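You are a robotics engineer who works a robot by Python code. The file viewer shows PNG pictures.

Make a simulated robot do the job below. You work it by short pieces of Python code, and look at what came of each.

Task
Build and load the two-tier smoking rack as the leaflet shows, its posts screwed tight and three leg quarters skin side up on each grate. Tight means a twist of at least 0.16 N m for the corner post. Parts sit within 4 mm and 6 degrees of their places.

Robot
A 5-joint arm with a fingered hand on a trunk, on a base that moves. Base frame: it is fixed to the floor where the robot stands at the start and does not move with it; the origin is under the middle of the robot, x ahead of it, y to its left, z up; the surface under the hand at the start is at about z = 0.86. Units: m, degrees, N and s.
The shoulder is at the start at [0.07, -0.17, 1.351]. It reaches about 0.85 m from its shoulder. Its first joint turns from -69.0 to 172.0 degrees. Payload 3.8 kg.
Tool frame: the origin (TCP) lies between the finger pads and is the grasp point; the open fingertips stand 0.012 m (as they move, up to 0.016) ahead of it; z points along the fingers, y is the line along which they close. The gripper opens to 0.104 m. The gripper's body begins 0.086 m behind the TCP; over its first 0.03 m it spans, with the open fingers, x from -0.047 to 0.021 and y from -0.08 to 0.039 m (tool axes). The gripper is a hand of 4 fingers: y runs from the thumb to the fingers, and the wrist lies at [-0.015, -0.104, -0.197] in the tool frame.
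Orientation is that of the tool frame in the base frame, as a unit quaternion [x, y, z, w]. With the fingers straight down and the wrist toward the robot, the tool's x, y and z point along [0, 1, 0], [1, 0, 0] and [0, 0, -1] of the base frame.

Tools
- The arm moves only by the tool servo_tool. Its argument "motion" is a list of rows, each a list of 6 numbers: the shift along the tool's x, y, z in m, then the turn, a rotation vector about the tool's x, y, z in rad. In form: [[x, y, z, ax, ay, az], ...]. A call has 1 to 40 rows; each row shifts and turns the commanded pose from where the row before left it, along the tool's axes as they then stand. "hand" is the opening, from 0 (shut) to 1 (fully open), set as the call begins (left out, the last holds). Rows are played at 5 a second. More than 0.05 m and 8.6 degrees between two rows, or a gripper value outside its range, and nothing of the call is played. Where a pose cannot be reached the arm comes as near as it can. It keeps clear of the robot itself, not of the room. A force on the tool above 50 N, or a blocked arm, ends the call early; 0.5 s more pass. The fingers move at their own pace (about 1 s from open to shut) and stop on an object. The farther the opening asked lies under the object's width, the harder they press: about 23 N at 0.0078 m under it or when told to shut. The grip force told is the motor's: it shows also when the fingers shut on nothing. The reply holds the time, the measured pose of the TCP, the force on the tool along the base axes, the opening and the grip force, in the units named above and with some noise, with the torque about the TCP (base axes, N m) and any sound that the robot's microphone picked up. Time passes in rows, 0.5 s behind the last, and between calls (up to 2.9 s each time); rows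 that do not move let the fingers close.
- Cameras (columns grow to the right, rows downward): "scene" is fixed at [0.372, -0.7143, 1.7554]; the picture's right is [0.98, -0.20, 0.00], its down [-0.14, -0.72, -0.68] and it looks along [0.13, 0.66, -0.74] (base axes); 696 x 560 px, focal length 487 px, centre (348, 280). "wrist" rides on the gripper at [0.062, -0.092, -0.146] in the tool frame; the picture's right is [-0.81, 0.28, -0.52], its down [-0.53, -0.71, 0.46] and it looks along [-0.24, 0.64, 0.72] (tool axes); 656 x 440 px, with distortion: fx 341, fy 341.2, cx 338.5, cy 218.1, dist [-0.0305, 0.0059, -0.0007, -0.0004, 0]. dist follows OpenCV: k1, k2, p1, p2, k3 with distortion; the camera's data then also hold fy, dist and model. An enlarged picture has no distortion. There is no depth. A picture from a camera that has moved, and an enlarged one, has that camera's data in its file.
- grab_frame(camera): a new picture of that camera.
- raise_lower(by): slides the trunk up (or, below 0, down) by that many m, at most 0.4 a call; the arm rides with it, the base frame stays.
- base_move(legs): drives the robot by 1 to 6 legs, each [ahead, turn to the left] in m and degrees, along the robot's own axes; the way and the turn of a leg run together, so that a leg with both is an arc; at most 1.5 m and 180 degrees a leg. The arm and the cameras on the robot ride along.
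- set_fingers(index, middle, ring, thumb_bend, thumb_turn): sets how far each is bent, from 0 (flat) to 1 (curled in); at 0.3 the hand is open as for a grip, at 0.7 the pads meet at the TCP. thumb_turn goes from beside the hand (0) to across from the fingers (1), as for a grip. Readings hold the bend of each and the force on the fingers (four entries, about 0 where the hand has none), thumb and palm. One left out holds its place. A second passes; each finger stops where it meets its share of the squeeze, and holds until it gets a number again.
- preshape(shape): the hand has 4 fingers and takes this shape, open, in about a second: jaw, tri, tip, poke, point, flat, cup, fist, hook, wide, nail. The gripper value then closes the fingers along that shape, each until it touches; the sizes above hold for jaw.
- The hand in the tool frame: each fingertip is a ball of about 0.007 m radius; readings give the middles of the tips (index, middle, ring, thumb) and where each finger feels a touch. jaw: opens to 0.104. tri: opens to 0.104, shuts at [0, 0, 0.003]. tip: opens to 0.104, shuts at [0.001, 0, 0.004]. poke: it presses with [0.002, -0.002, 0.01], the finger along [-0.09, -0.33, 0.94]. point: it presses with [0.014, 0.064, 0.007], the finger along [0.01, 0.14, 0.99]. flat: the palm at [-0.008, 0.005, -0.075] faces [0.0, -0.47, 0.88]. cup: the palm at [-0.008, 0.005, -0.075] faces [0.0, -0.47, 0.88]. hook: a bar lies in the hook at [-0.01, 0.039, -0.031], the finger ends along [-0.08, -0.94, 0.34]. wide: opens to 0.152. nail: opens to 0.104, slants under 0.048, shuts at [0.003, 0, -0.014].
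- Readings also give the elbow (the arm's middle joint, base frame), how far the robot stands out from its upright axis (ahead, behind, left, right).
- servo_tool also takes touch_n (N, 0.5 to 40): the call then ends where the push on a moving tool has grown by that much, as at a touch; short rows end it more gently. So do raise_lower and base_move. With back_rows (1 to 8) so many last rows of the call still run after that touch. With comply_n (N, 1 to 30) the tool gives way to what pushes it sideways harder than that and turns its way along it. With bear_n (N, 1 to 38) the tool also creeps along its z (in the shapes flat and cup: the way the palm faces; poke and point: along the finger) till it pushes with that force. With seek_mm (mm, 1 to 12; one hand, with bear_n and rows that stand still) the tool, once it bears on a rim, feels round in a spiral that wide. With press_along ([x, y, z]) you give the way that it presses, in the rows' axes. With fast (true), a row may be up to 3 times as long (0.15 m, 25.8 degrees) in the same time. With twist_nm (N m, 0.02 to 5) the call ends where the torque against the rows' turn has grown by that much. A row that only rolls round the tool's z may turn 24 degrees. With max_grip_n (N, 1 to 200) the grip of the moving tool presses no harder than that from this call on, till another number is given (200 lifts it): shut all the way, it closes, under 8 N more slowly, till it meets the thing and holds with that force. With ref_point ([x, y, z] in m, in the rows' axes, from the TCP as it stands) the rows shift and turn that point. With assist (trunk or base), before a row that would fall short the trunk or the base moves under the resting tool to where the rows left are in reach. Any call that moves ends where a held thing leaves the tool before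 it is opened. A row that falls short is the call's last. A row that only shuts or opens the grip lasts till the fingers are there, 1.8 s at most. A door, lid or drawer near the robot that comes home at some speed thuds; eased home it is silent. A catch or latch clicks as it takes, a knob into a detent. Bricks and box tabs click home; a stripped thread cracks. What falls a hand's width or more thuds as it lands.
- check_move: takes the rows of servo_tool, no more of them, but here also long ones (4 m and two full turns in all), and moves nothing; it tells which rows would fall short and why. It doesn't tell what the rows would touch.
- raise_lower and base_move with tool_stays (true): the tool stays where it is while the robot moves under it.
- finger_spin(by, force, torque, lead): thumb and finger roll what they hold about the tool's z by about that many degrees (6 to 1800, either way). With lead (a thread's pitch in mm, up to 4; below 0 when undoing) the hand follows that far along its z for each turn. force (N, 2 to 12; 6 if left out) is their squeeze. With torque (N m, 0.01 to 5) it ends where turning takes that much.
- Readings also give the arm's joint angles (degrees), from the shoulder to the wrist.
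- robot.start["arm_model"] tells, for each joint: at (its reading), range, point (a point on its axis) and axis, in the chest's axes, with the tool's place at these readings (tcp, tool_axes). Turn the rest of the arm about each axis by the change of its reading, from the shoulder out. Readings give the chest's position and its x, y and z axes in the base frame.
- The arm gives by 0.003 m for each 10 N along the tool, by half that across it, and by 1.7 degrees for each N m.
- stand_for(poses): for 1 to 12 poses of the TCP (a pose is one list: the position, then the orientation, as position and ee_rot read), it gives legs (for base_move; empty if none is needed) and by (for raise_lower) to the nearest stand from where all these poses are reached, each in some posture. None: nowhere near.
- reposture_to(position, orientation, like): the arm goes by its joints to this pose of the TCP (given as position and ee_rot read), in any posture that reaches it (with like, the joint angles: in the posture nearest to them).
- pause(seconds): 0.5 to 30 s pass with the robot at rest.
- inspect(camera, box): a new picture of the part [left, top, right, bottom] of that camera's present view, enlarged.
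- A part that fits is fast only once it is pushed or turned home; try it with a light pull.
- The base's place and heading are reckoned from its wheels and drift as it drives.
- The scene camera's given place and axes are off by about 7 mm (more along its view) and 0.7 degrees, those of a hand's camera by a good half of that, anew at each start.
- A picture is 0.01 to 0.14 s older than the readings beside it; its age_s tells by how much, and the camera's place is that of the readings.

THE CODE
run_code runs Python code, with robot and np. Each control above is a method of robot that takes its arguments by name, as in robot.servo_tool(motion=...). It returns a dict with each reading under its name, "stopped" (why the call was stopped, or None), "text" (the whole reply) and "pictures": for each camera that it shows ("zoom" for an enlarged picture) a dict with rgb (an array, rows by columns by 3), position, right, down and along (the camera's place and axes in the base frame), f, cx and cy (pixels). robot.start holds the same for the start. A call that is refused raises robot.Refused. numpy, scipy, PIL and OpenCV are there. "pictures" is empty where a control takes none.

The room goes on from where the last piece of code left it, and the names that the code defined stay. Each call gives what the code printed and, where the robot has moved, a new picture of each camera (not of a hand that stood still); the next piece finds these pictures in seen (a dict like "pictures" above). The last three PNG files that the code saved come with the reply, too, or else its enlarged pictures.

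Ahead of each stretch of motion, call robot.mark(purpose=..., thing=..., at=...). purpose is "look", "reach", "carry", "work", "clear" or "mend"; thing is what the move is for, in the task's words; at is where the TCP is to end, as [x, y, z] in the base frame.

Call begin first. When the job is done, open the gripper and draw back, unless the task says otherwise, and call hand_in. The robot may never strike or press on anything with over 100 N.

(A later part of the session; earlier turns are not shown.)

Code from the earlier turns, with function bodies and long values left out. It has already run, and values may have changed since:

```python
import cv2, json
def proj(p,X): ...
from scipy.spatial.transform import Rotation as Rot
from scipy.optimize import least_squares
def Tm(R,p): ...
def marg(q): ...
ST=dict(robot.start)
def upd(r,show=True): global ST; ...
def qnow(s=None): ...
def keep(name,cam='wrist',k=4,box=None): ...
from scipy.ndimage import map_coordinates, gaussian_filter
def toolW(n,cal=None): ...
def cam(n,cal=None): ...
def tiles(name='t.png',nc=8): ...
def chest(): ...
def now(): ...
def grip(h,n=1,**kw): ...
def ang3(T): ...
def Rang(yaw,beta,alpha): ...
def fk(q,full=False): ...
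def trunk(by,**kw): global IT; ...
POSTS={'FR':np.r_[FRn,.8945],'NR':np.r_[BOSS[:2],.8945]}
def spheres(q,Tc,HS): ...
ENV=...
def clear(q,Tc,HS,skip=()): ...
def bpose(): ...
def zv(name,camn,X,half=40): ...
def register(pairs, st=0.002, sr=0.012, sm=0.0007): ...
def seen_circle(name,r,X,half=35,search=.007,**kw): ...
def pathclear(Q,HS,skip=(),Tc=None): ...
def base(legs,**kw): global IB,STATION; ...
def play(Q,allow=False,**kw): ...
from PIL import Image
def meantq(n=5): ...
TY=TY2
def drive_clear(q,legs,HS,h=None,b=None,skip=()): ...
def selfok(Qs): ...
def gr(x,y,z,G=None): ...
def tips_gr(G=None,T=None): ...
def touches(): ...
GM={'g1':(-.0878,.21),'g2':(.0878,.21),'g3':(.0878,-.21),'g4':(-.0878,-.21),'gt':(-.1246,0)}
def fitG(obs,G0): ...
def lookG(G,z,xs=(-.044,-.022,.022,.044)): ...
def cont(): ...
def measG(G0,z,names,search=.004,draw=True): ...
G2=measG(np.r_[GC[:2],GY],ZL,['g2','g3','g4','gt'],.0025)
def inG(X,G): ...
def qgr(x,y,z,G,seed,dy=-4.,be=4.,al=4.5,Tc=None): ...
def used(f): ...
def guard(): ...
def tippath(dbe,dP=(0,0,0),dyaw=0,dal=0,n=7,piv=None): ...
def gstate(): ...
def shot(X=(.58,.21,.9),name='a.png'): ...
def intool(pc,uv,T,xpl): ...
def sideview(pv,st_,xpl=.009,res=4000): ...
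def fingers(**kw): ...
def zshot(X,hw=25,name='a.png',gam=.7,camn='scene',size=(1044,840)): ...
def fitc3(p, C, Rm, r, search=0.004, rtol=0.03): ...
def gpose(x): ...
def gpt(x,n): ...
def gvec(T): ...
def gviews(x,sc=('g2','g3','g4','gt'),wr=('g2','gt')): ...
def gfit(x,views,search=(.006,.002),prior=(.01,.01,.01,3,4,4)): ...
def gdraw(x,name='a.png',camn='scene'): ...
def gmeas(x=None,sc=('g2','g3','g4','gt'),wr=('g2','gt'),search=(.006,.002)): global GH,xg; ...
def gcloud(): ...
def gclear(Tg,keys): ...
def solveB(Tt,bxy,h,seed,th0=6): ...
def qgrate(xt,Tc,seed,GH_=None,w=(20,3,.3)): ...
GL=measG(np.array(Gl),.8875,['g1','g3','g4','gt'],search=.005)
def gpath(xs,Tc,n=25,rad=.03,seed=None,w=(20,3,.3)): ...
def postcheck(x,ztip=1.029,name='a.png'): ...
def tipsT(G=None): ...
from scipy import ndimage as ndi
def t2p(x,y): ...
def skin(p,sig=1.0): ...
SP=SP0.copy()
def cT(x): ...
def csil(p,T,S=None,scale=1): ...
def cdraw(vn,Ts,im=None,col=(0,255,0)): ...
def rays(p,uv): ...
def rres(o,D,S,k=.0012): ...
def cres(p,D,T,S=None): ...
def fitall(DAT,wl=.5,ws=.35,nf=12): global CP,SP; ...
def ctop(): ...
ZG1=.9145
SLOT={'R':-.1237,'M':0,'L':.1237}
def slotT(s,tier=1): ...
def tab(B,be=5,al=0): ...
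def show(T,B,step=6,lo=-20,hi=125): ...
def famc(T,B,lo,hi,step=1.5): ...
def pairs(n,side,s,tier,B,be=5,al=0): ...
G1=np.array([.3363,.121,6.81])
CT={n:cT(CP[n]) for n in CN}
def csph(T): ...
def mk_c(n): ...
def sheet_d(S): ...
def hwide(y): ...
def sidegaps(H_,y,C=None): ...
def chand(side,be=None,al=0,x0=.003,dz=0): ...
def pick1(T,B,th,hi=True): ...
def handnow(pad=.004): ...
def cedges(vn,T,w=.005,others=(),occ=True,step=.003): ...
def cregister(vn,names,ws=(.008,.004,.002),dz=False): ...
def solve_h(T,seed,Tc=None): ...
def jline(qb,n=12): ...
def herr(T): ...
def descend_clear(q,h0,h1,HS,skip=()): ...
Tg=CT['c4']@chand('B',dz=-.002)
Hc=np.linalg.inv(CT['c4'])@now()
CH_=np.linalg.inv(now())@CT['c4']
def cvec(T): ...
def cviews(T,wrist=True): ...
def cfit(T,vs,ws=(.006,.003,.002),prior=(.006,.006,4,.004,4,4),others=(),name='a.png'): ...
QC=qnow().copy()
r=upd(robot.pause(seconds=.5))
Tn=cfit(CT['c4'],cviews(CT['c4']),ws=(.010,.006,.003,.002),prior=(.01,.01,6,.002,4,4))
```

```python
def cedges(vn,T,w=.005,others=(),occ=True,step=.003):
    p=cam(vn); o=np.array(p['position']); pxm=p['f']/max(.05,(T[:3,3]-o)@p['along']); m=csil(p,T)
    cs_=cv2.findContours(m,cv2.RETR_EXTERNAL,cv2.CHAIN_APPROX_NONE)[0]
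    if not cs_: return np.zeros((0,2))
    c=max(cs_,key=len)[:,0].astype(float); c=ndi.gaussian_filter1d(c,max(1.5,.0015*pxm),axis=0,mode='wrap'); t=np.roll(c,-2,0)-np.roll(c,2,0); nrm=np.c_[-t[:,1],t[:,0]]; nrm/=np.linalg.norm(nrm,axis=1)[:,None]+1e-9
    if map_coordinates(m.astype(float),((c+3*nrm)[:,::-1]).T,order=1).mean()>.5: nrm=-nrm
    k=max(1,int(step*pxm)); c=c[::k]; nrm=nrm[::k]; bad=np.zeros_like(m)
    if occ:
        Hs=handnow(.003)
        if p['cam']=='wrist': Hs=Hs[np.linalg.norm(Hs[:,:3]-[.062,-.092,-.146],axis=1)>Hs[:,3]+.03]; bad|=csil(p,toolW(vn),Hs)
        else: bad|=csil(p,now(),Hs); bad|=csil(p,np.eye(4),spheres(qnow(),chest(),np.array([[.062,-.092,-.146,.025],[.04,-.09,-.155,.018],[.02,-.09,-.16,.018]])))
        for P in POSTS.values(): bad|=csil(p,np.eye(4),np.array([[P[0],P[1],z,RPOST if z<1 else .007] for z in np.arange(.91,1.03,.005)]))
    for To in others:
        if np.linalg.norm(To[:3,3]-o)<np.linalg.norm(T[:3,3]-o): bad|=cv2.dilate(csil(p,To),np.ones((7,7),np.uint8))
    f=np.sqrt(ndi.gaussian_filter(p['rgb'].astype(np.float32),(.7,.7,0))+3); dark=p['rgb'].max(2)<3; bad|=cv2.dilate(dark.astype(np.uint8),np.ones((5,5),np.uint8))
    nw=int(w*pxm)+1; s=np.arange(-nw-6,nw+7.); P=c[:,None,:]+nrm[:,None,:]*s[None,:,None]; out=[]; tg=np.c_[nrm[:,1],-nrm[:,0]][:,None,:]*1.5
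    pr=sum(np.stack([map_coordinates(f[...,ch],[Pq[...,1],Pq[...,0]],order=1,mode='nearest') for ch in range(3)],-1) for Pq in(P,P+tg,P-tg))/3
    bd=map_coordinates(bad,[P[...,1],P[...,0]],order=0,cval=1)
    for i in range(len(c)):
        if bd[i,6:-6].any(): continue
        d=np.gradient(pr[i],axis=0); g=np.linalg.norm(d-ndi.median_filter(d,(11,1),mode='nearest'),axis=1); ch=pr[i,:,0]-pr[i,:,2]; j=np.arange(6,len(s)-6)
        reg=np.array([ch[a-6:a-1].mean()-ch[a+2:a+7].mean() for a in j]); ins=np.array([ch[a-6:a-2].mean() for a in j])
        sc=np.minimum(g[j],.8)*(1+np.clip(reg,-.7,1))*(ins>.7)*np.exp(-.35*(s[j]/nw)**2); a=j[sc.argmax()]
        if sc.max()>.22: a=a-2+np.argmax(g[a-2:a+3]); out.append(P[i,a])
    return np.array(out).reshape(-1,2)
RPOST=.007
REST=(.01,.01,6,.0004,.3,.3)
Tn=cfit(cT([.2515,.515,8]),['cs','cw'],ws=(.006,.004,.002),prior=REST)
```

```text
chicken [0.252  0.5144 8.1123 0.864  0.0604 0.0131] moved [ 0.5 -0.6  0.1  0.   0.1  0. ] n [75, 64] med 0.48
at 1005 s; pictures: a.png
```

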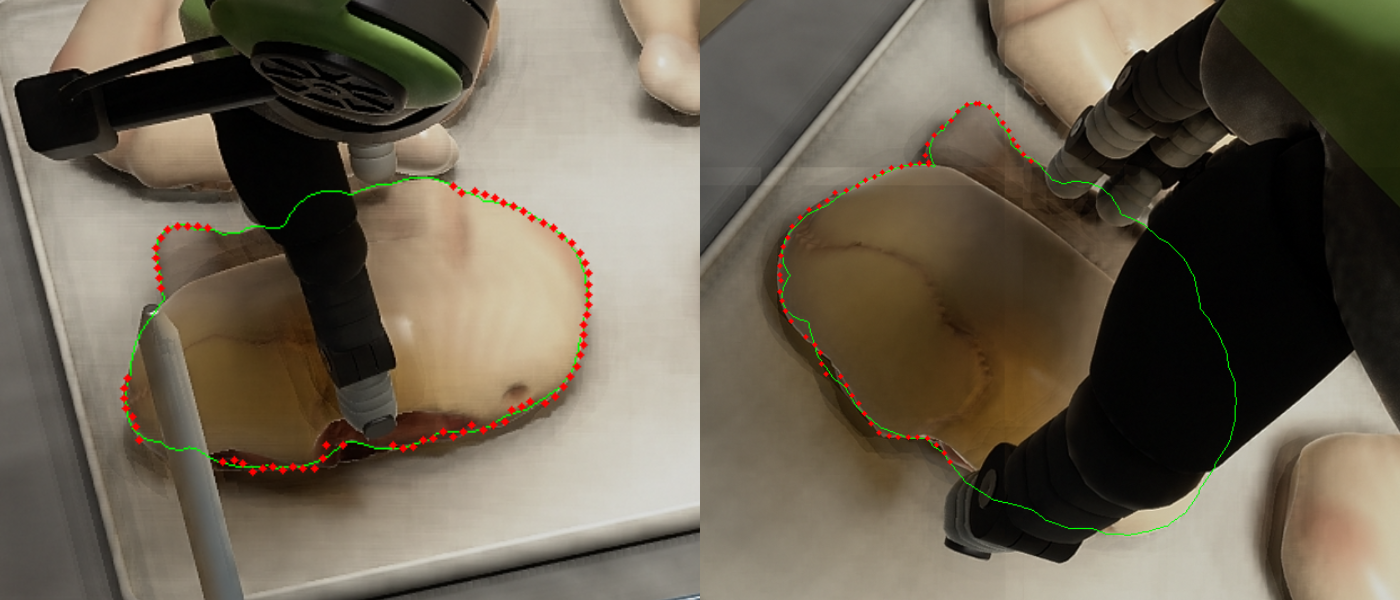

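```python
guard()
CT['c4']=Tn
def chand2(side,be=0,al=0,x0=.002,z=.0125,cy=None):
    Rm=Rang(-90 if side=='A' else 90,be,al); c=np.array([x0,(-.002 if side=='A' else -.006) if cy is None else cy,0])
    T=Tm(Rm,c+Rm[:,0]*.007); T[2,3]=z+.057*abs(np.sin(np.radians(be))); return T
Tg=CT['c4']@chand2('B'); print(sidegaps(chand2('B'),.069)); HW=hwide(.069)
hp,qp=solve_h(Tg,QC); print(hp,qp,marg(qp),descend_clear(qp,chest()[2,3],hp,HW,('c4','sheet','table')),chest()[2,3]-hp)
Th=Tg.copy(); Th[2,3]+=chest()[2,3]-hp; print(Th[:3,3],now()[:3,3],clear(qp,chest(),HW))
```

```text
([-1.2, 8.2, 7.8, 11.0, 17.5], [16.8, 15.8, 14.8, 19.3])
1.2127590815605203 [-48.6512 122.001  118.0226  12.3961  68.6511] 17.348774249330198 (0.0064, 'c1') 0.04714091843947976
[0.2479 0.5078 0.9237] [0.2477 0.4884 0.9119] (0.0256, 'c4')
at 1005 s; pictures: none, as the robot has not moved
```

```python
guard()
Tg=CT['c4']@chand2('B',cy=-.007); hp,qp=solve_h(Tg,QC)
robot.mark(purpose='mend',thing='leg quarter',at=Tg[:3,3].tolist())
r=play(jline(qp),step=.012,ang=3,hold=1,free=False,hand=.845); print(herr(Tg))
assert np.abs(herr(Tg)[0][:2]).max()<5 and abs(herr(Tg)[0][1])<2.6
r=trunk(Tg[2,3]-now()[2,3],touch_n=5); print(herr(Tg),r['stopped']); gstate()
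r=grip(.55,n=3,max_grip_n=21); gstate()
print(herr(Tg)); Hc=np.linalg.inv(CT['c4'])@now(); print([(Hc@np.r_[t,1])[:3].round(4).tolist() for t in ST['fingertips']])
zshot(now()[:3,3],40,'a.png'); zshot((now()@[0,.03,0,1])[:3],90,'b.png',camn='wrist',gam=.5)
```

```text
t 1006.7 stop None p [0.2666, 0.4994, 0.9208] yaw 97.2 zax [-0.     0.002 -1.   ] F [0.4, 0.7, -0.3] Tq [-0.01, 0.0, -0.02] w 0.1277 g 0.0 q [-48.8, 121.6, 0.0, 117.9, 0.0, 12.3, 68.4] chest [-0.2003, 0.5253, 1.2599]
   rows 5 now [0.2483 0.5066 0.9222] err [ 0.2  0.2 -0.3  1.7  1.2 -3.9] []
(array([ 0.3, -0.2, 45.7]), array([-0.2,  0.1, -0.1]))
t 1010.1 stop None p [0.2666, 0.4994, 0.8774] yaw 97.2 zax [ 0.002  0.002 -1.   ] F [-0.2, -0.6, -0.2] Tq [0.0, -0.01, 0.02] w 0.1277 g 0.0 q [-49.0, 121.5, 0.0, 117.9, 0.0, 12.1, 68.1] chest [-0.2, 0.5256, 1.216]
   trunk []
(array([ 0.1, -1. ,  0.3]), array([-0.2,  0. , -0.2])) None
   ff [0.1, 0.0, 0.1, 0.1, 0.0, 0.0] bend [0.23, 0.24, 0.22, 0.0, 1.0] cont None F [-0.03, -0.1, 0.31] Tq [0.0, -0.01, 0.02] ang [97.9  0.  -0.1]
t 1011.6 stop None p [0.2659, 0.499, 0.8777] yaw 97.2 zax [-0.     0.002 -1.   ] F [-1.2, -0.3, 3.9] Tq [-0.02, 0.05, 0.01] w 0.0981 g 21.1 q [-48.9, 121.6, 0.0, 117.9, 0.0, 12.3, 68.3] chest [-0.2005, 0.5254, 1.2161]
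    [16.1, 6.7, 3.4, 0.0, 25.2, 0.0] [[0.0058, 0.0596, 0.0018], [-0.0113, 0.0557, 0.0043], [-0.028, 0.0551, -0.0004], [-0.0002, -0.0575, 0.0022]] ['mean force: [0.03, -0.22, 2.35]', 'touch: [[0.0067, 0.0522, -0.0125], [-0.0111, 0.0511, 0.0014], [-0.0254, 0.0505, -0.0032], [0.0005, -0.0491, -0.0088]]']
   ff [16.1, 6.7, 3.4, 0.0, 25.2, 0.0] bend [0.3, 0.33, 0.33, 0.34, 0.97] cont [[0.9, -7.4, -14.3], [0.2, -4.6, -2.9], [2.6, -4.6, -2.8], [0.7, 8.4, -11.0]] F [0.03, -0.22, 2.35] Tq [-0.02, 0.05, 0.01] ang [98.   0.1  0. ]
(array([-0.2, -0.5,  1.3]), array([-0.1,  0.1, -0. ]))
[[-0.0109, 0.0522, 0.012], [0.0062, 0.0482, 0.0095], [0.0229, 0.0476, 0.0142], [-0.0052, -0.065, 0.0115]]
at 1012 s; pictures: scene, wrist, a.png, b.png
```

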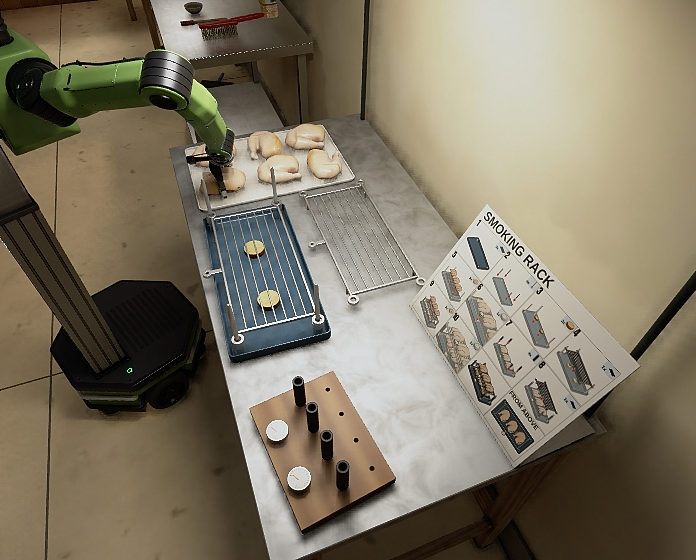

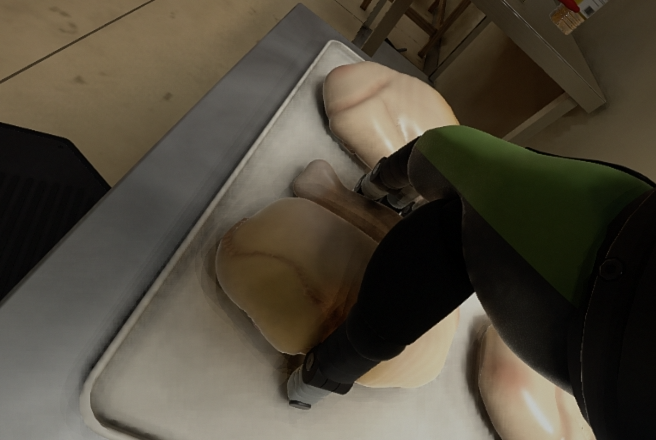

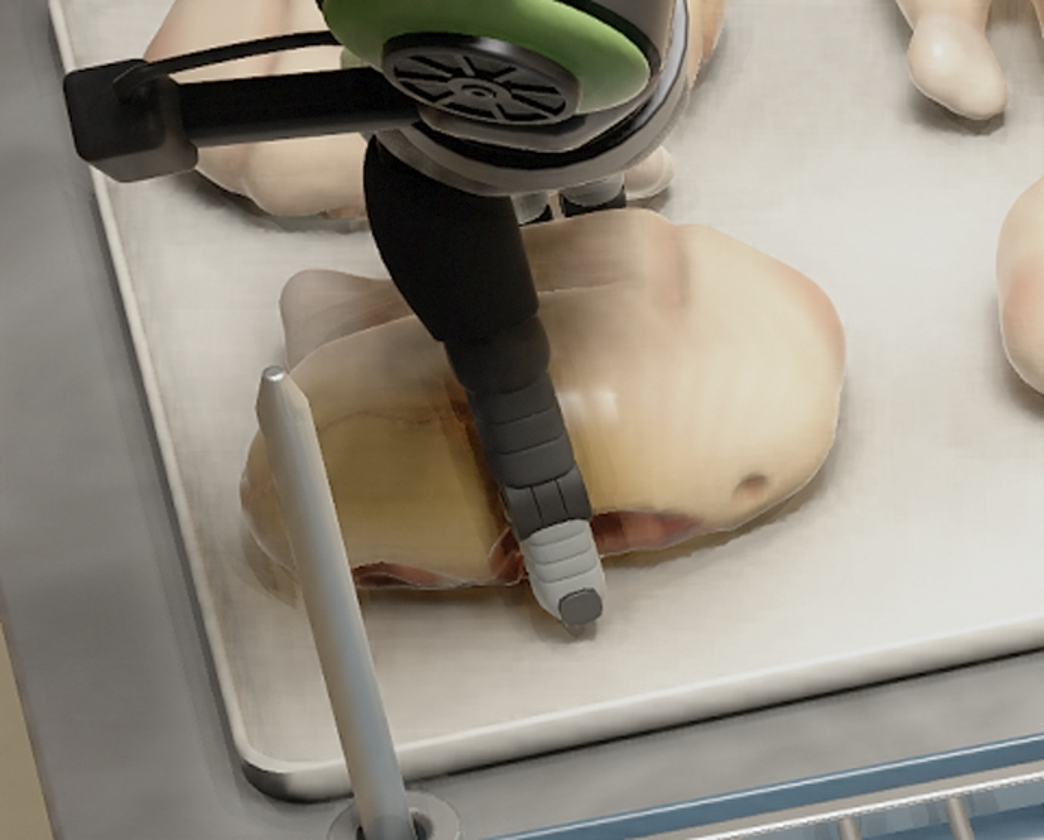

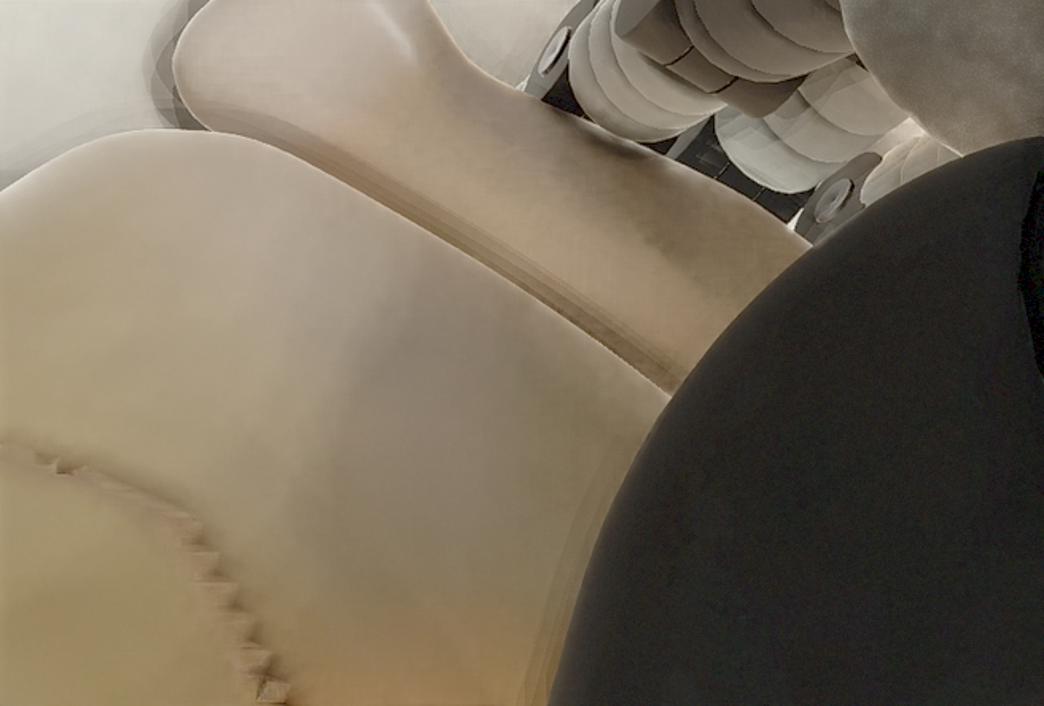

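```python
guard()
CH_=np.linalg.inv(now())@CT['c4']
robot.mark(purpose='carry',thing='leg quarter',at=(slotT('L')@np.linalg.inv(CH_))[:3,3].tolist())
r=trunk(.008,touch_n=30); print(r['stopped']); m_=meantq(2); gstate(); print(herr(Tg),ST['fingertips'])
Tn=now()@CH_; Tn=cfit(Tn,cviews(Tn),ws=(.006,.004,.002),prior=(.003,.003,3,.005,5,5))
```

```text
t 1012.6 stop None p [0.2673, 0.4993, 0.8829] yaw 97.2 zax [-0.     0.002 -1.   ] F [-0.3, 0.4, -3.8] Tq [0.02, -0.01, 0.02] w 0.0977 g 21.3 q [-48.9, 121.5, 0.0, 117.9, 0.0, 12.2, 68.3] chest [-0.2003, 0.5262, 1.2214]
   trunk ['touch: [[0.0072, 0.0518, -0.0132], [-0.0113, 0.0509, 0.001], [-0.0266, 0.0513, -0.0033], [0.0002, -0.0495, -0.0071]]']
None
1013.6 [-0.3    0.4   -4.15   0.005  0.05   0.02 ] [0.2   0.1   0.15  0.005 0.01  0.01 ] ['mean force: [-0.21, 0.01, -4.05]', 'touch: [[0.0072, 0.0517, -0.0127], [-0.011, 0.0509, 0.0025], [-0.0255, 0.0511, -0.0018], [0.0005, -0.0468, -0.016]]']
   ff [15.4, 6.6, 4.1, 0.0, 23.8, 0.1] bend [0.29, 0.33, 0.34, 0.32, 0.98] cont [[0.3, -9.2, -14.7], [0.3, -4.4, -2.5], [1.6, -3.6, -1.8], [1.2, 10.4, -17.8]] F [-0.21, 0.01, -4.05] Tq [0.01, 0.06, 0.03] ang [97.9  0.1  0.1]
(array([-0.3, -0.3,  6.4]), array([-0.2,  0.1, -0. ])) [[0.0069, 0.0609, 0.002], [-0.0113, 0.0553, 0.005], [-0.0271, 0.0547, 0.0], [-0.0007, -0.0572, 0.0018]]
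   chicken [ 0.2538  0.5101  9.6482  0.8704 -0.7004 -1.055 ] moved [ 2.  -4.5  1.6  1.2 -0.8 -1.1] n [67, 70] med 0.41
at 1014 s; pictures: scene, wrist, a.png
```

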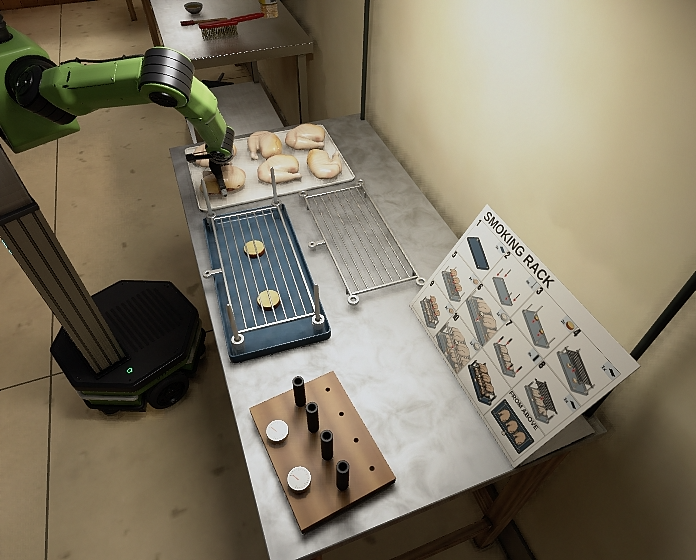

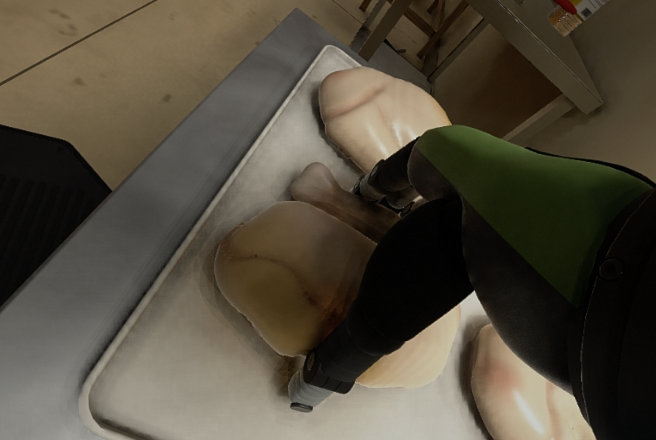

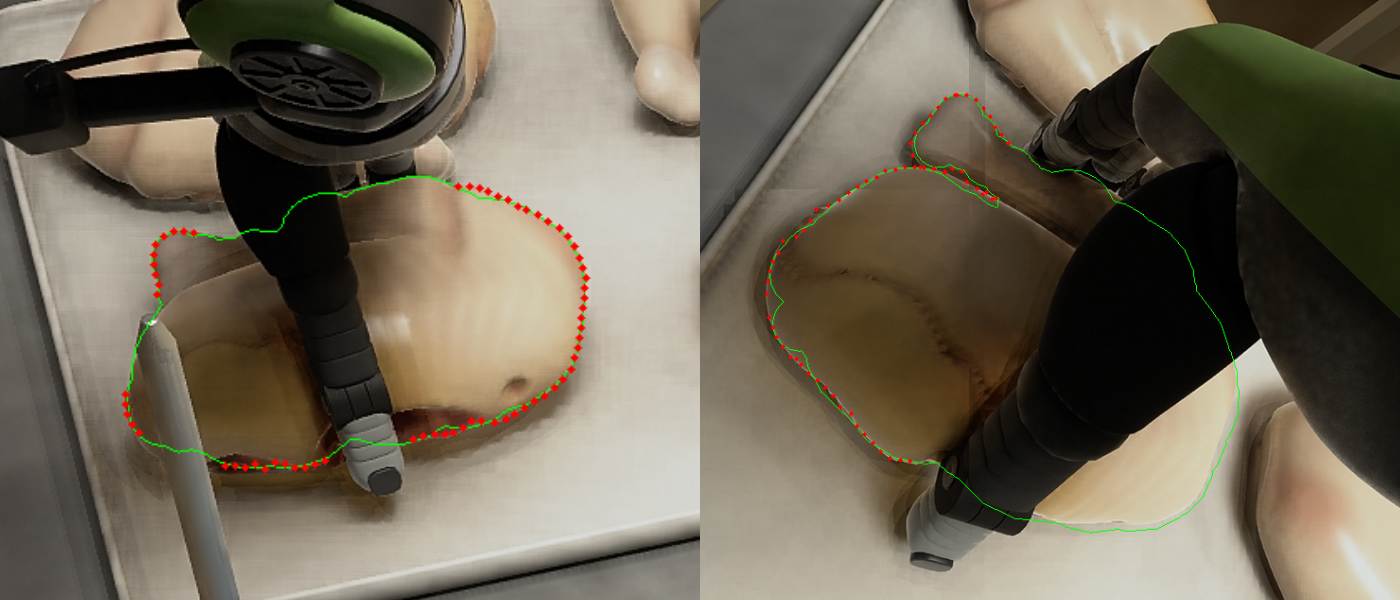

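```python
guard()
CH_=np.linalg.inv(now())@Tn; HELD='c4'
def slotT(s,tier=1): return cT([*gr(.0004,SLOT[s],0,G1 if tier==1 else G2)[:2],TY,ZG1+(tier-1)*.088,0,0])
Tp=slotT('L')@np.linalg.inv(CH_); print(np.round(ang3(Tp),1)); show(Tp,bpose()[:2],2,8,30)
r=trunk(.18); gstate(); print(r['stopped'],r['force'])
Tn=now()@CH_; Tn=cfit(Tn,cviews(Tn),ws=(.006,.004,.002),prior=(.003,.003,3,.003,4,4))
```

```text
[95.1  1.2  0.8]
     th 10 h 1.106 [-41. 132.  78.  68.  65.] 15
     th 12 h 1.164 [-47. 128.  79.  63.  61.] 19
     th 14 h 1.200 [-51. 125.  78.  60.  58.] 15
     th 16 h 1.227 [-53. 122.  78.  58.  56.] 13
     th 18 h 1.249 [-56. 119.  77.  57.  54.] 10
     th 20 h 1.267 [-57. 116.  76.  56.  53.] 9
t 1016.2 stop None p [0.2686, 0.4974, 1.0642] yaw 97.2 zax [-0.     0.002 -1.   ] F [0.7, -1.7, -3.5] Tq [-0.01, 0.04, 0.02] w 0.1034 g 20.8 q [-49.1, 121.3, 0.0, 117.9, 0.0, 12.1, 68.0] chest [-0.1986, 0.5259, 1.4047]
   trunk ['touch: [[0.0065, 0.0516, -0.0129], [-0.0112, 0.0514, 0.0033], [-0.0258, 0.0515, -0.0022], [-0.0007, -0.0497, -0.0065]]']
   ff [16.0, 6.8, 3.8, 0.1, 24.0, 0.0] bend [0.29, 0.33, 0.34, 0.33, 0.97] cont [[0.1, -9.5, -14.6], [0.1, -3.9, -1.7], [1.3, -3.2, -2.2], [-1.1, 7.2, -8.6]] F [-0.21, 0.01, -4.05] Tq [-0.01, 0.04, 0.02] ang [97.9  0.1 -0. ]
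None [0.7, -1.7, -3.5]
   chicken [ 0.2534  0.5114  8.5561  1.0487 -2.9638  1.2607] moved [-0.4  2.2 -1.1 -3.4 -2.2  2.4] n [93, 68] med 0.6
at 1016 s; pictures: scene, wrist, a.png
```

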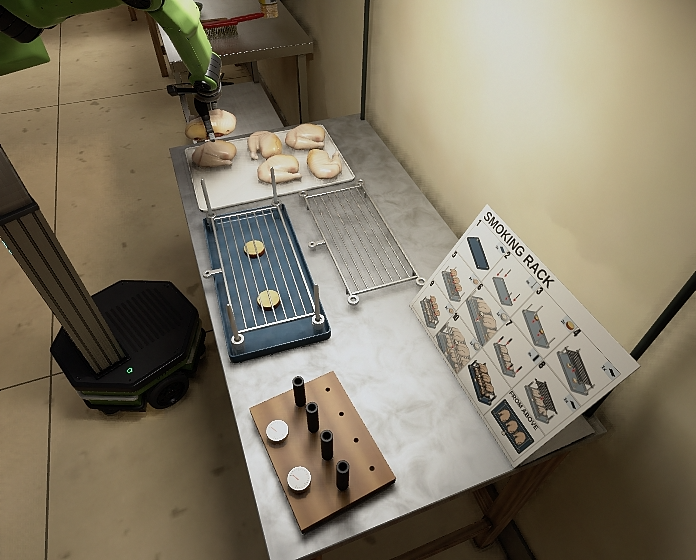

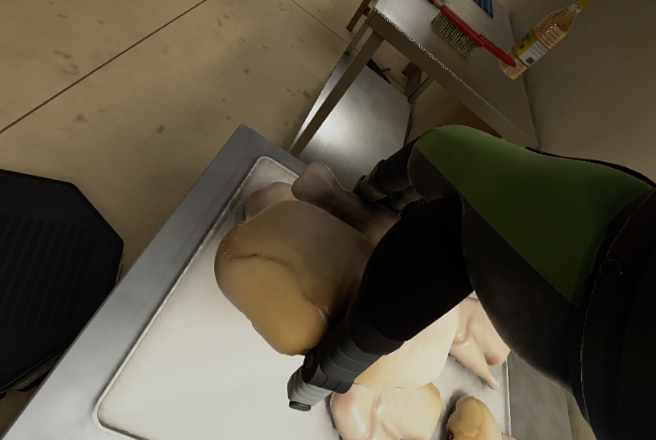

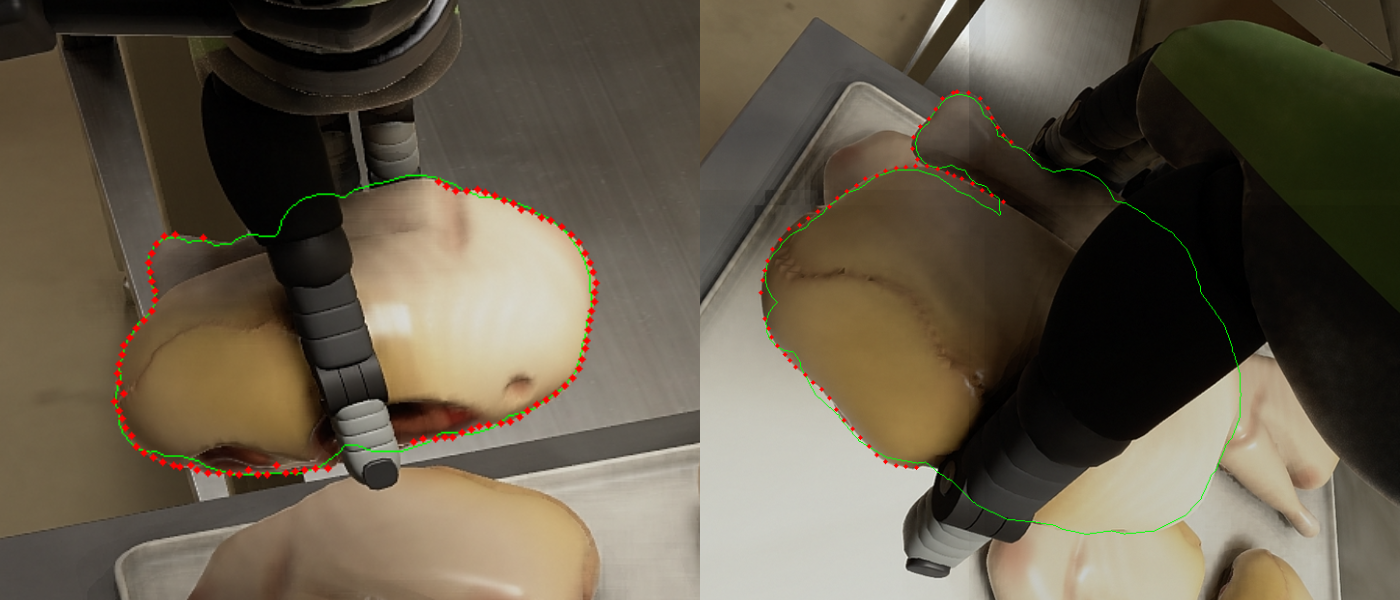

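```python
guard()
def hload(y=.058): C=np.c_[SP[:,:3]@CH_[:3,:3].T+CH_[:3,3],SP[:,3]]; return np.vstack([hwide(y),C])
ENV.pop('c4',None); HL=hload()
lg=[[0,(15-bpose()[2])/1.019]]; print(drive_clear(QC,lg,HL))
r=base(lg); gstate()
keep('wc','wrist',2); Image.fromarray(cdraw('wc',[CT[n] for n in CT if n!='c4']+[now()@CH_])).save('b.png')
```

```text
((0.0269, 'pNL'), array([-0.219,  0.527, 15.   ]))
t 1018.0 stop None p [0.24, 0.3679, 1.0651] yaw 80.9 zax [ 0.     0.002 -1.   ] F [-0.9, -0.4, -3.8] Tq [0.04, 0.02, -0.01] w 0.1034 g 20.9 q [-49.0, 121.4, 0.0, 118.0, 0.0, 12.2, 68.2] chest [-0.2002, 0.5246, 1.4041]
   base [-0.2193  0.5257 15.6247] ['touch: [[0.0072, 0.0511, -0.0128], [-0.0108, 0.0513, 0.0021], [-0.0257, 0.0511, -0.0016], [0.0013, -0.0464, -0.0156]]']
   ff [15.5, 6.5, 4.5, 0.0, 24.0, 0.0] bend [0.29, 0.33, 0.34, 0.33, 0.97] cont [[0.8, -10.0, -14.5], [0.5, -4.0, -2.9], [1.4, -3.6, -1.6], [0.9, 10.5, -17.7]] F [-0.21, 0.01, -4.05] Tq [0.04, 0.02, -0.01] ang [81.3  0.2  0.1]
at 1018 s; pictures: scene, wrist, b.png
```

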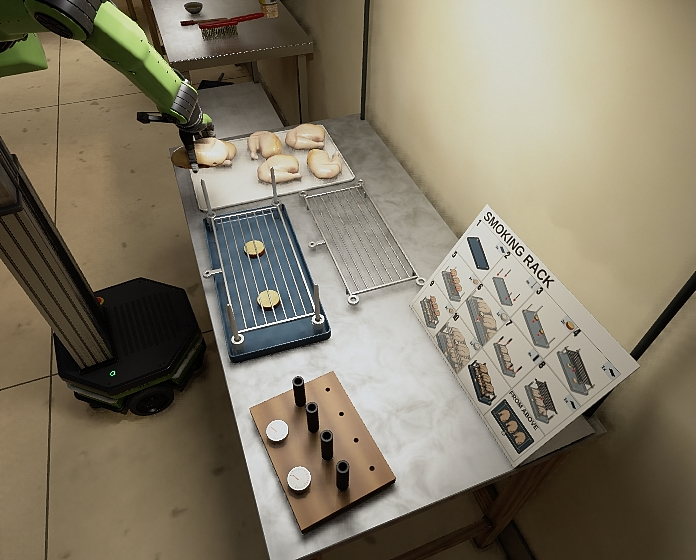

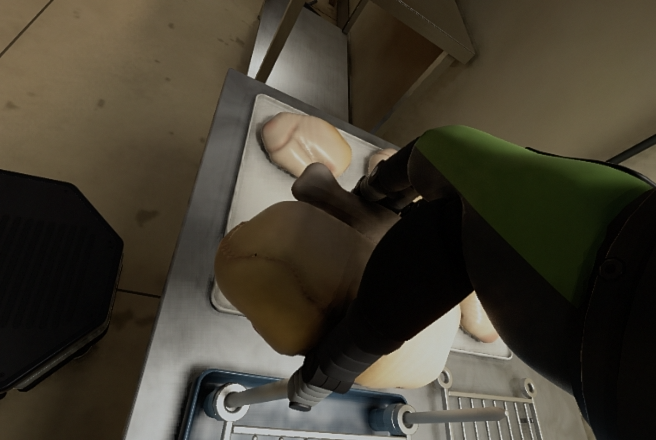

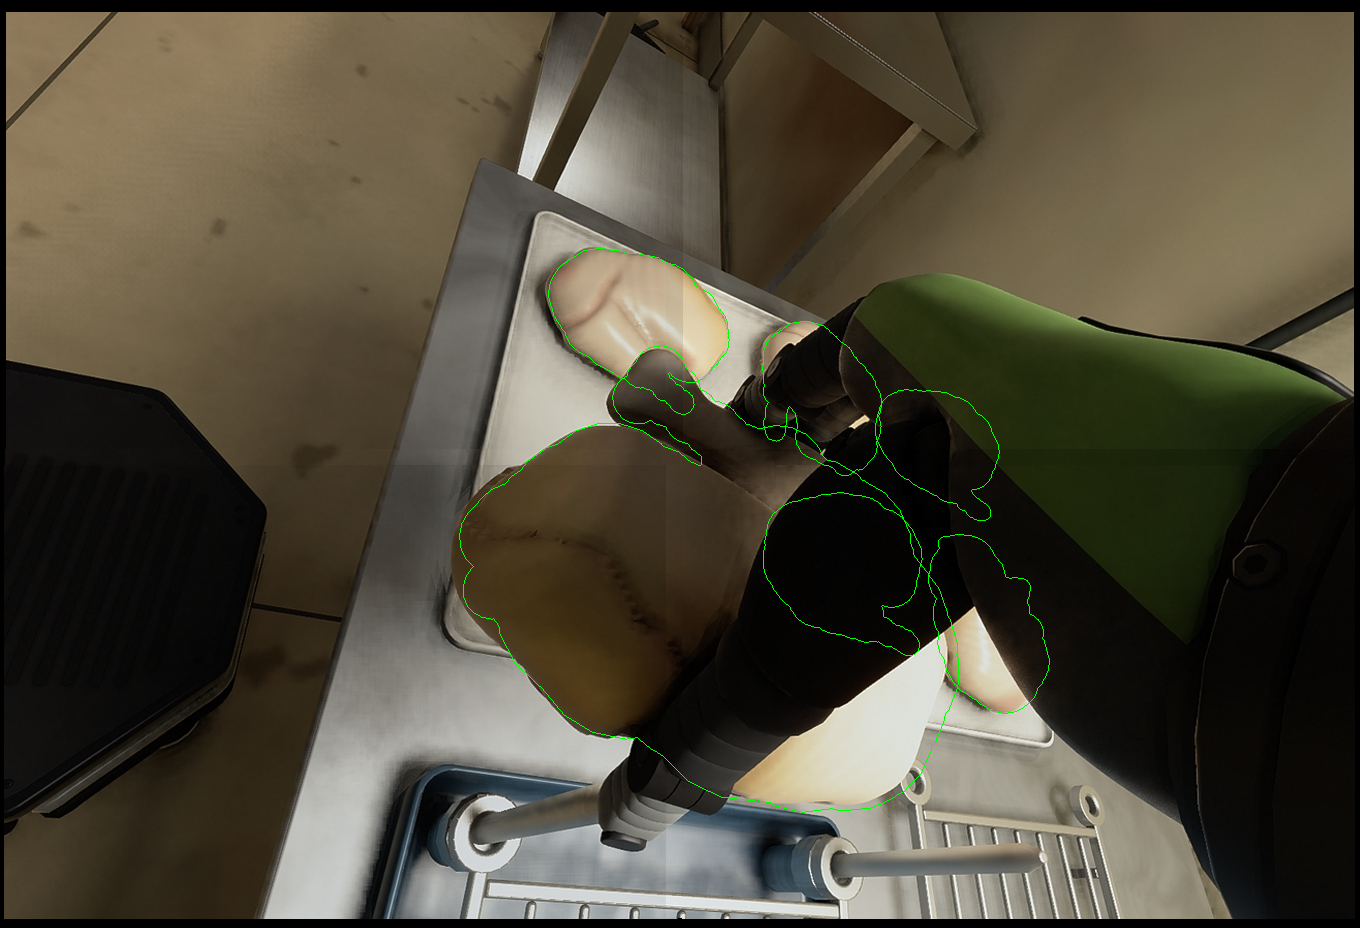

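```python
guard()
def reg_eye(items):
    prs=[]
    for n,G,z in items:
        X=gr(*GM[n],z,G); c=seen_circle(n,.013 if n!='gt' else .0109,X,rtol=.03,search=.006); prs.append((X,c)); print('  ',n,((c-X)*1e3).round(1))
    tiles(); return prs
prs=reg_eye([('g1',G1,.9165),('g2',G1,.9165),('g2',GL,.8875)])
assert max(np.linalg.norm((a-b)[:2]-(prs[0][0]-prs[0][1])[:2]) for a,b in prs)<.004
register(prs)
Tp=slotT('L')@np.linalg.inv(CH_); hq,qq=solve_h(Tp,[-52,123,78,59,57]); print(hq,qq,marg(qq))
Q=jline(qq,20); print(pathclear(Q,HL),descend_clear(qq,chest()[2,3],hq,HL,('rack1',)),max(np.abs(cvec(chest()@fk(q)@CH_)[4:]).max() for q in Q))
robot.mark(purpose='carry',thing='leg quarter',at=Tp[:3,3].tolist())
r=play(Q,step=.022,ang=4,hold=1,free=False); print(herr(Tp))
r=trunk(Tp[2,3]+.02-now()[2,3]); gstate(); print(herr(Tp))
Tn=now()@CH_; Tn=cfit(Tn,cviews(Tn),ws=(.006,.004,.002),prior=(.004,.004,3,.002,3,3)); print(cvec(slotT('L')))
```

```text
g1 [-1.1  1.6  0. ]
   g2 [-1.9  1.3  0. ]
   g2 [-1.4 -0.1  0. ]
   registered [ 1.1  -2.15  0.12] res [array([0.4, 0.3]), array([-0.4,  0.4]), array([-0.1, -0.4])] base [-0.2182  0.5236 15.7421]
1.224990062721952 [-53.0349 122.6507  78.4397  57.8731  56.3275] 12.965075449426998
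(0.023, 'pNL') (0.0458, 'cNL') 1.1463948161696909
t 1020.6 stop None p [0.3296, 0.2363, 1.1056] yaw 94.5 zax [-0.013  0.022 -1.   ] F [0.4, 0.3, -4.2] Tq [-0.02, 0.04, -0.02] w 0.103 g 20.7 q [-53.2, 122.4, 0.0, 78.6, 0.0, 57.7, 56.2] chest [-0.1993, 0.5237, 1.4063]
   rows 10 now [0.315  0.2389 1.1048] err [-1.1  1.3 -1.7  1.9 -2.1 -1.9] ['touch: [[0.0071, 0.0502, -0.0125], [-0.0109, 0.0499, 0.0019], [-0.027, 0.0498, -0.002], [0.0009, -0.046, -0.0156]]']
(array([ -1. ,  -1.4, 177.7]), array([-0.1,  0.1,  0.1]))
t 1022.9 stop None p [0.3307, 0.2358, 0.949] yaw 94.5 zax [-0.015  0.023 -1.   ] F [-0.8, -0.3, -4.6] Tq [0.01, -0.01, 0.06] w 0.0978 g 20.9 q [-53.0, 122.4, 0.0, 78.5, 0.0, 57.9, 56.3] chest [-0.1995, 0.5246, 1.2477]
   trunk ['touch: [[0.007, 0.0511, -0.012], [-0.0116, 0.0497, 0.0024], [-0.0257, 0.0503, -0.0019], [0.0006, -0.05, -0.006]]']
   ff [16.5, 6.3, 3.1, 0.0, 23.1, 0.0] bend [0.28, 0.34, 0.34, 0.33, 0.98] cont [[0.6, -10.0, -13.7], [-0.9, -4.7, -2.4], [1.4, -4.0, -2.5], [1.7, 7.6, -7.5]] F [-0.21, 0.01, -4.05] Tq [0.01, -0.01, 0.06] ang [94.9  1.4  0.8]
(array([-0.2, -0.9, 22.1]), array([-0.1,  0.2,  0.1]))
   chicken [ 0.321   0.2433  5.3853  0.9342 -1.7594  0.884 ] moved [-0.8  0.2 -1.3 -2.4 -1.8  0.7] n [73, 73] med 0.54
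[0.322  0.2439 6.8276 0.9145 0.     0.    ]
at 1023 s; pictures: scene, wrist, t.png, a.png
```

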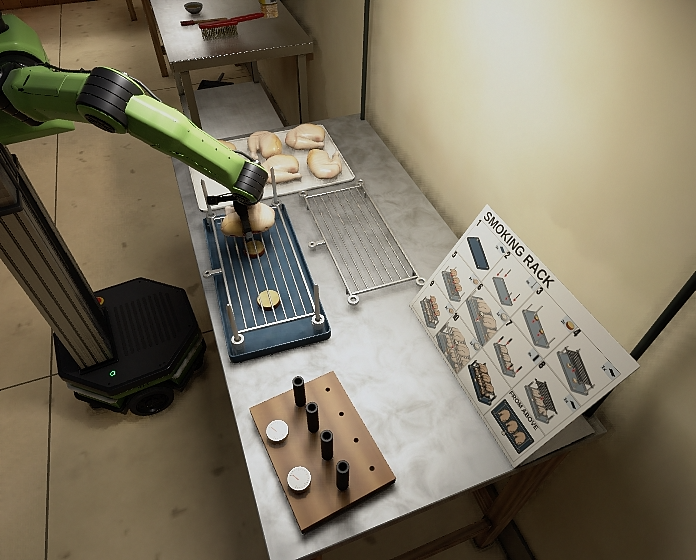

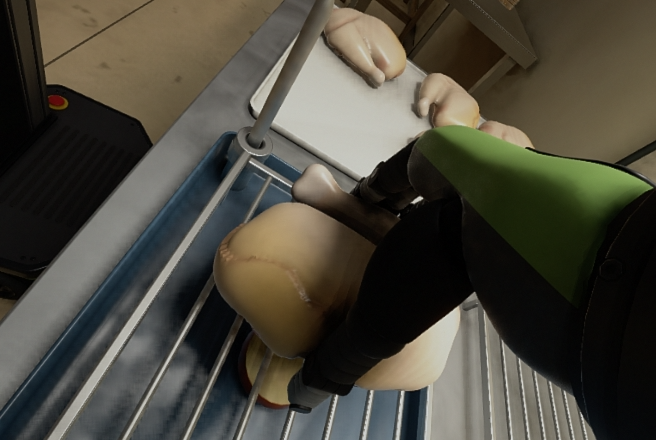

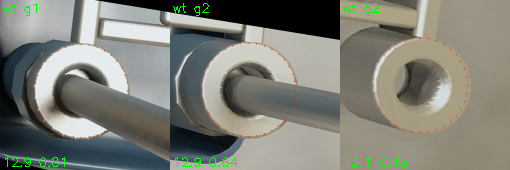

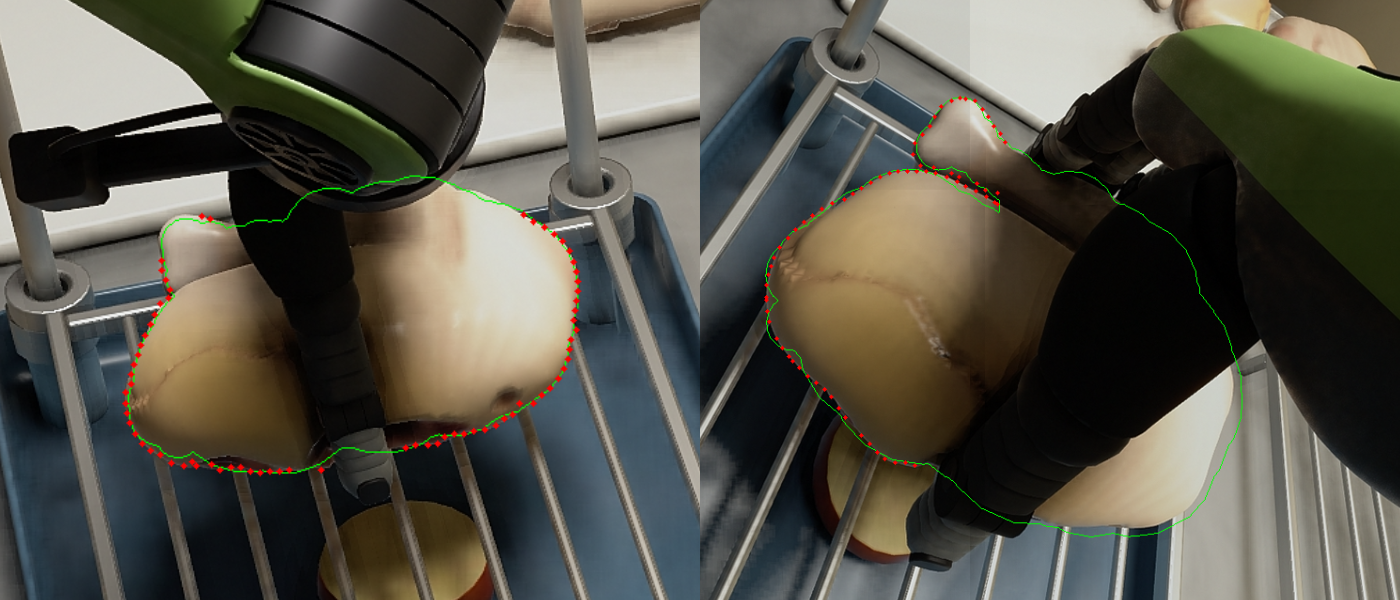

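```python
guard()
r=trunk(-.027,touch_n=3); print(r['stopped'],r['force'],herr(Tp)); gstate()
robot.mark(purpose='clear',thing='leg quarter',at=(now()[:3,3]+[0,0,.15]).tolist())
r=grip(.80,n=2); gstate()
Tn=cfit(cT([.321,.2433,5.5,ZG1,0,0]),cviews(slotT('L')),ws=(.006,.004,.002),prior=(.004,.004,3,.002,3,3)); print(cvec(slotT('L')))
```

```text
t 1024.8 stop the force on the tool changed by as much as was asked; the commanded pose is now the measured one p [0.3295, 0.2348, 0.9328] yaw 94.3 zax [-0.017  0.021 -1.   ] F [0.4, 0.8, -2.7] Tq [-0.07, 0.07, 0.0] w 0.1029 g 20.9 q [-53.3, 122.3, 0.0, 78.6, 0.0, 57.7, 56.1] chest [-0.1992, 0.5255, 1.2342]
   trunk ['touch: [[0.0067, 0.0487, -0.0116], [-0.0102, 0.0498, 0.0013], [-0.0261, 0.048, -0.0011], [0.0005, -0.0518, -0.0074]]', 'stopped: the force on the tool changed by as much as was asked; the commanded pose is now the measured one']
the force on the tool changed by as much as was asked; the commanded pose is now the measured one [0.4, 0.8, -2.7] (array([-1.7, -0.9,  6. ]), array([-0.1,  0.1,  0.2]))
   ff [19.8, 6.0, 2.3, 0.1, 24.7, 0.1] bend [0.27, 0.34, 0.35, 0.33, 0.97] cont [[0.3, -12.4, -13.3], [0.7, -2.8, -3.9], [0.6, -4.0, -1.0], [1.9, 7.2, -9.5]] F [-0.21, 0.01, -4.05] Tq [-0.07, 0.07, 0.0] ang [95.   1.3  1. ]
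t 1026.7 stop None p [0.3294, 0.2352, 0.9332] yaw 94.5 zax [-0.015  0.021 -1.   ] F [-0.2, 0.5, 0.5] Tq [-0.01, 0.0, -0.01] w 0.1158 g 0.1 q [-53.3, 122.3, 0.0, 78.7, 0.0, 57.5, 56.0] chest [-0.1998, 0.5248, 1.2348]
    [0.2, 0.1, 0.0, 0.0, 0.1, 0.0] [[0.0061, 0.0633, -0.0003], [-0.0103, 0.068, -0.0005], [-0.028, 0.0676, -0.0058], [0.0004, -0.0683, -0.0031]] ['mean force: [0.13, -0.18, -0.67]']
   ff [0.2, 0.1, 0.0, 0.0, 0.1, 0.0] bend [0.26, 0.25, 0.24, 0.02, 0.98] cont None F [0.13, -0.18, -0.67] Tq [-0.01, 0.0, -0.01] ang [95.   1.2  0.8]
   chicken [ 0.3197  0.2411  5.2449  0.9181 -0.9076 -0.0771] moved [-1.3 -2.2 -0.3  3.6 -0.9 -0.1] n [67, 71] med 0.49
[0.322  0.2439 6.8276 0.9145 0.     0.    ]
at 1027 s; pictures: scene, wrist, a.png
```

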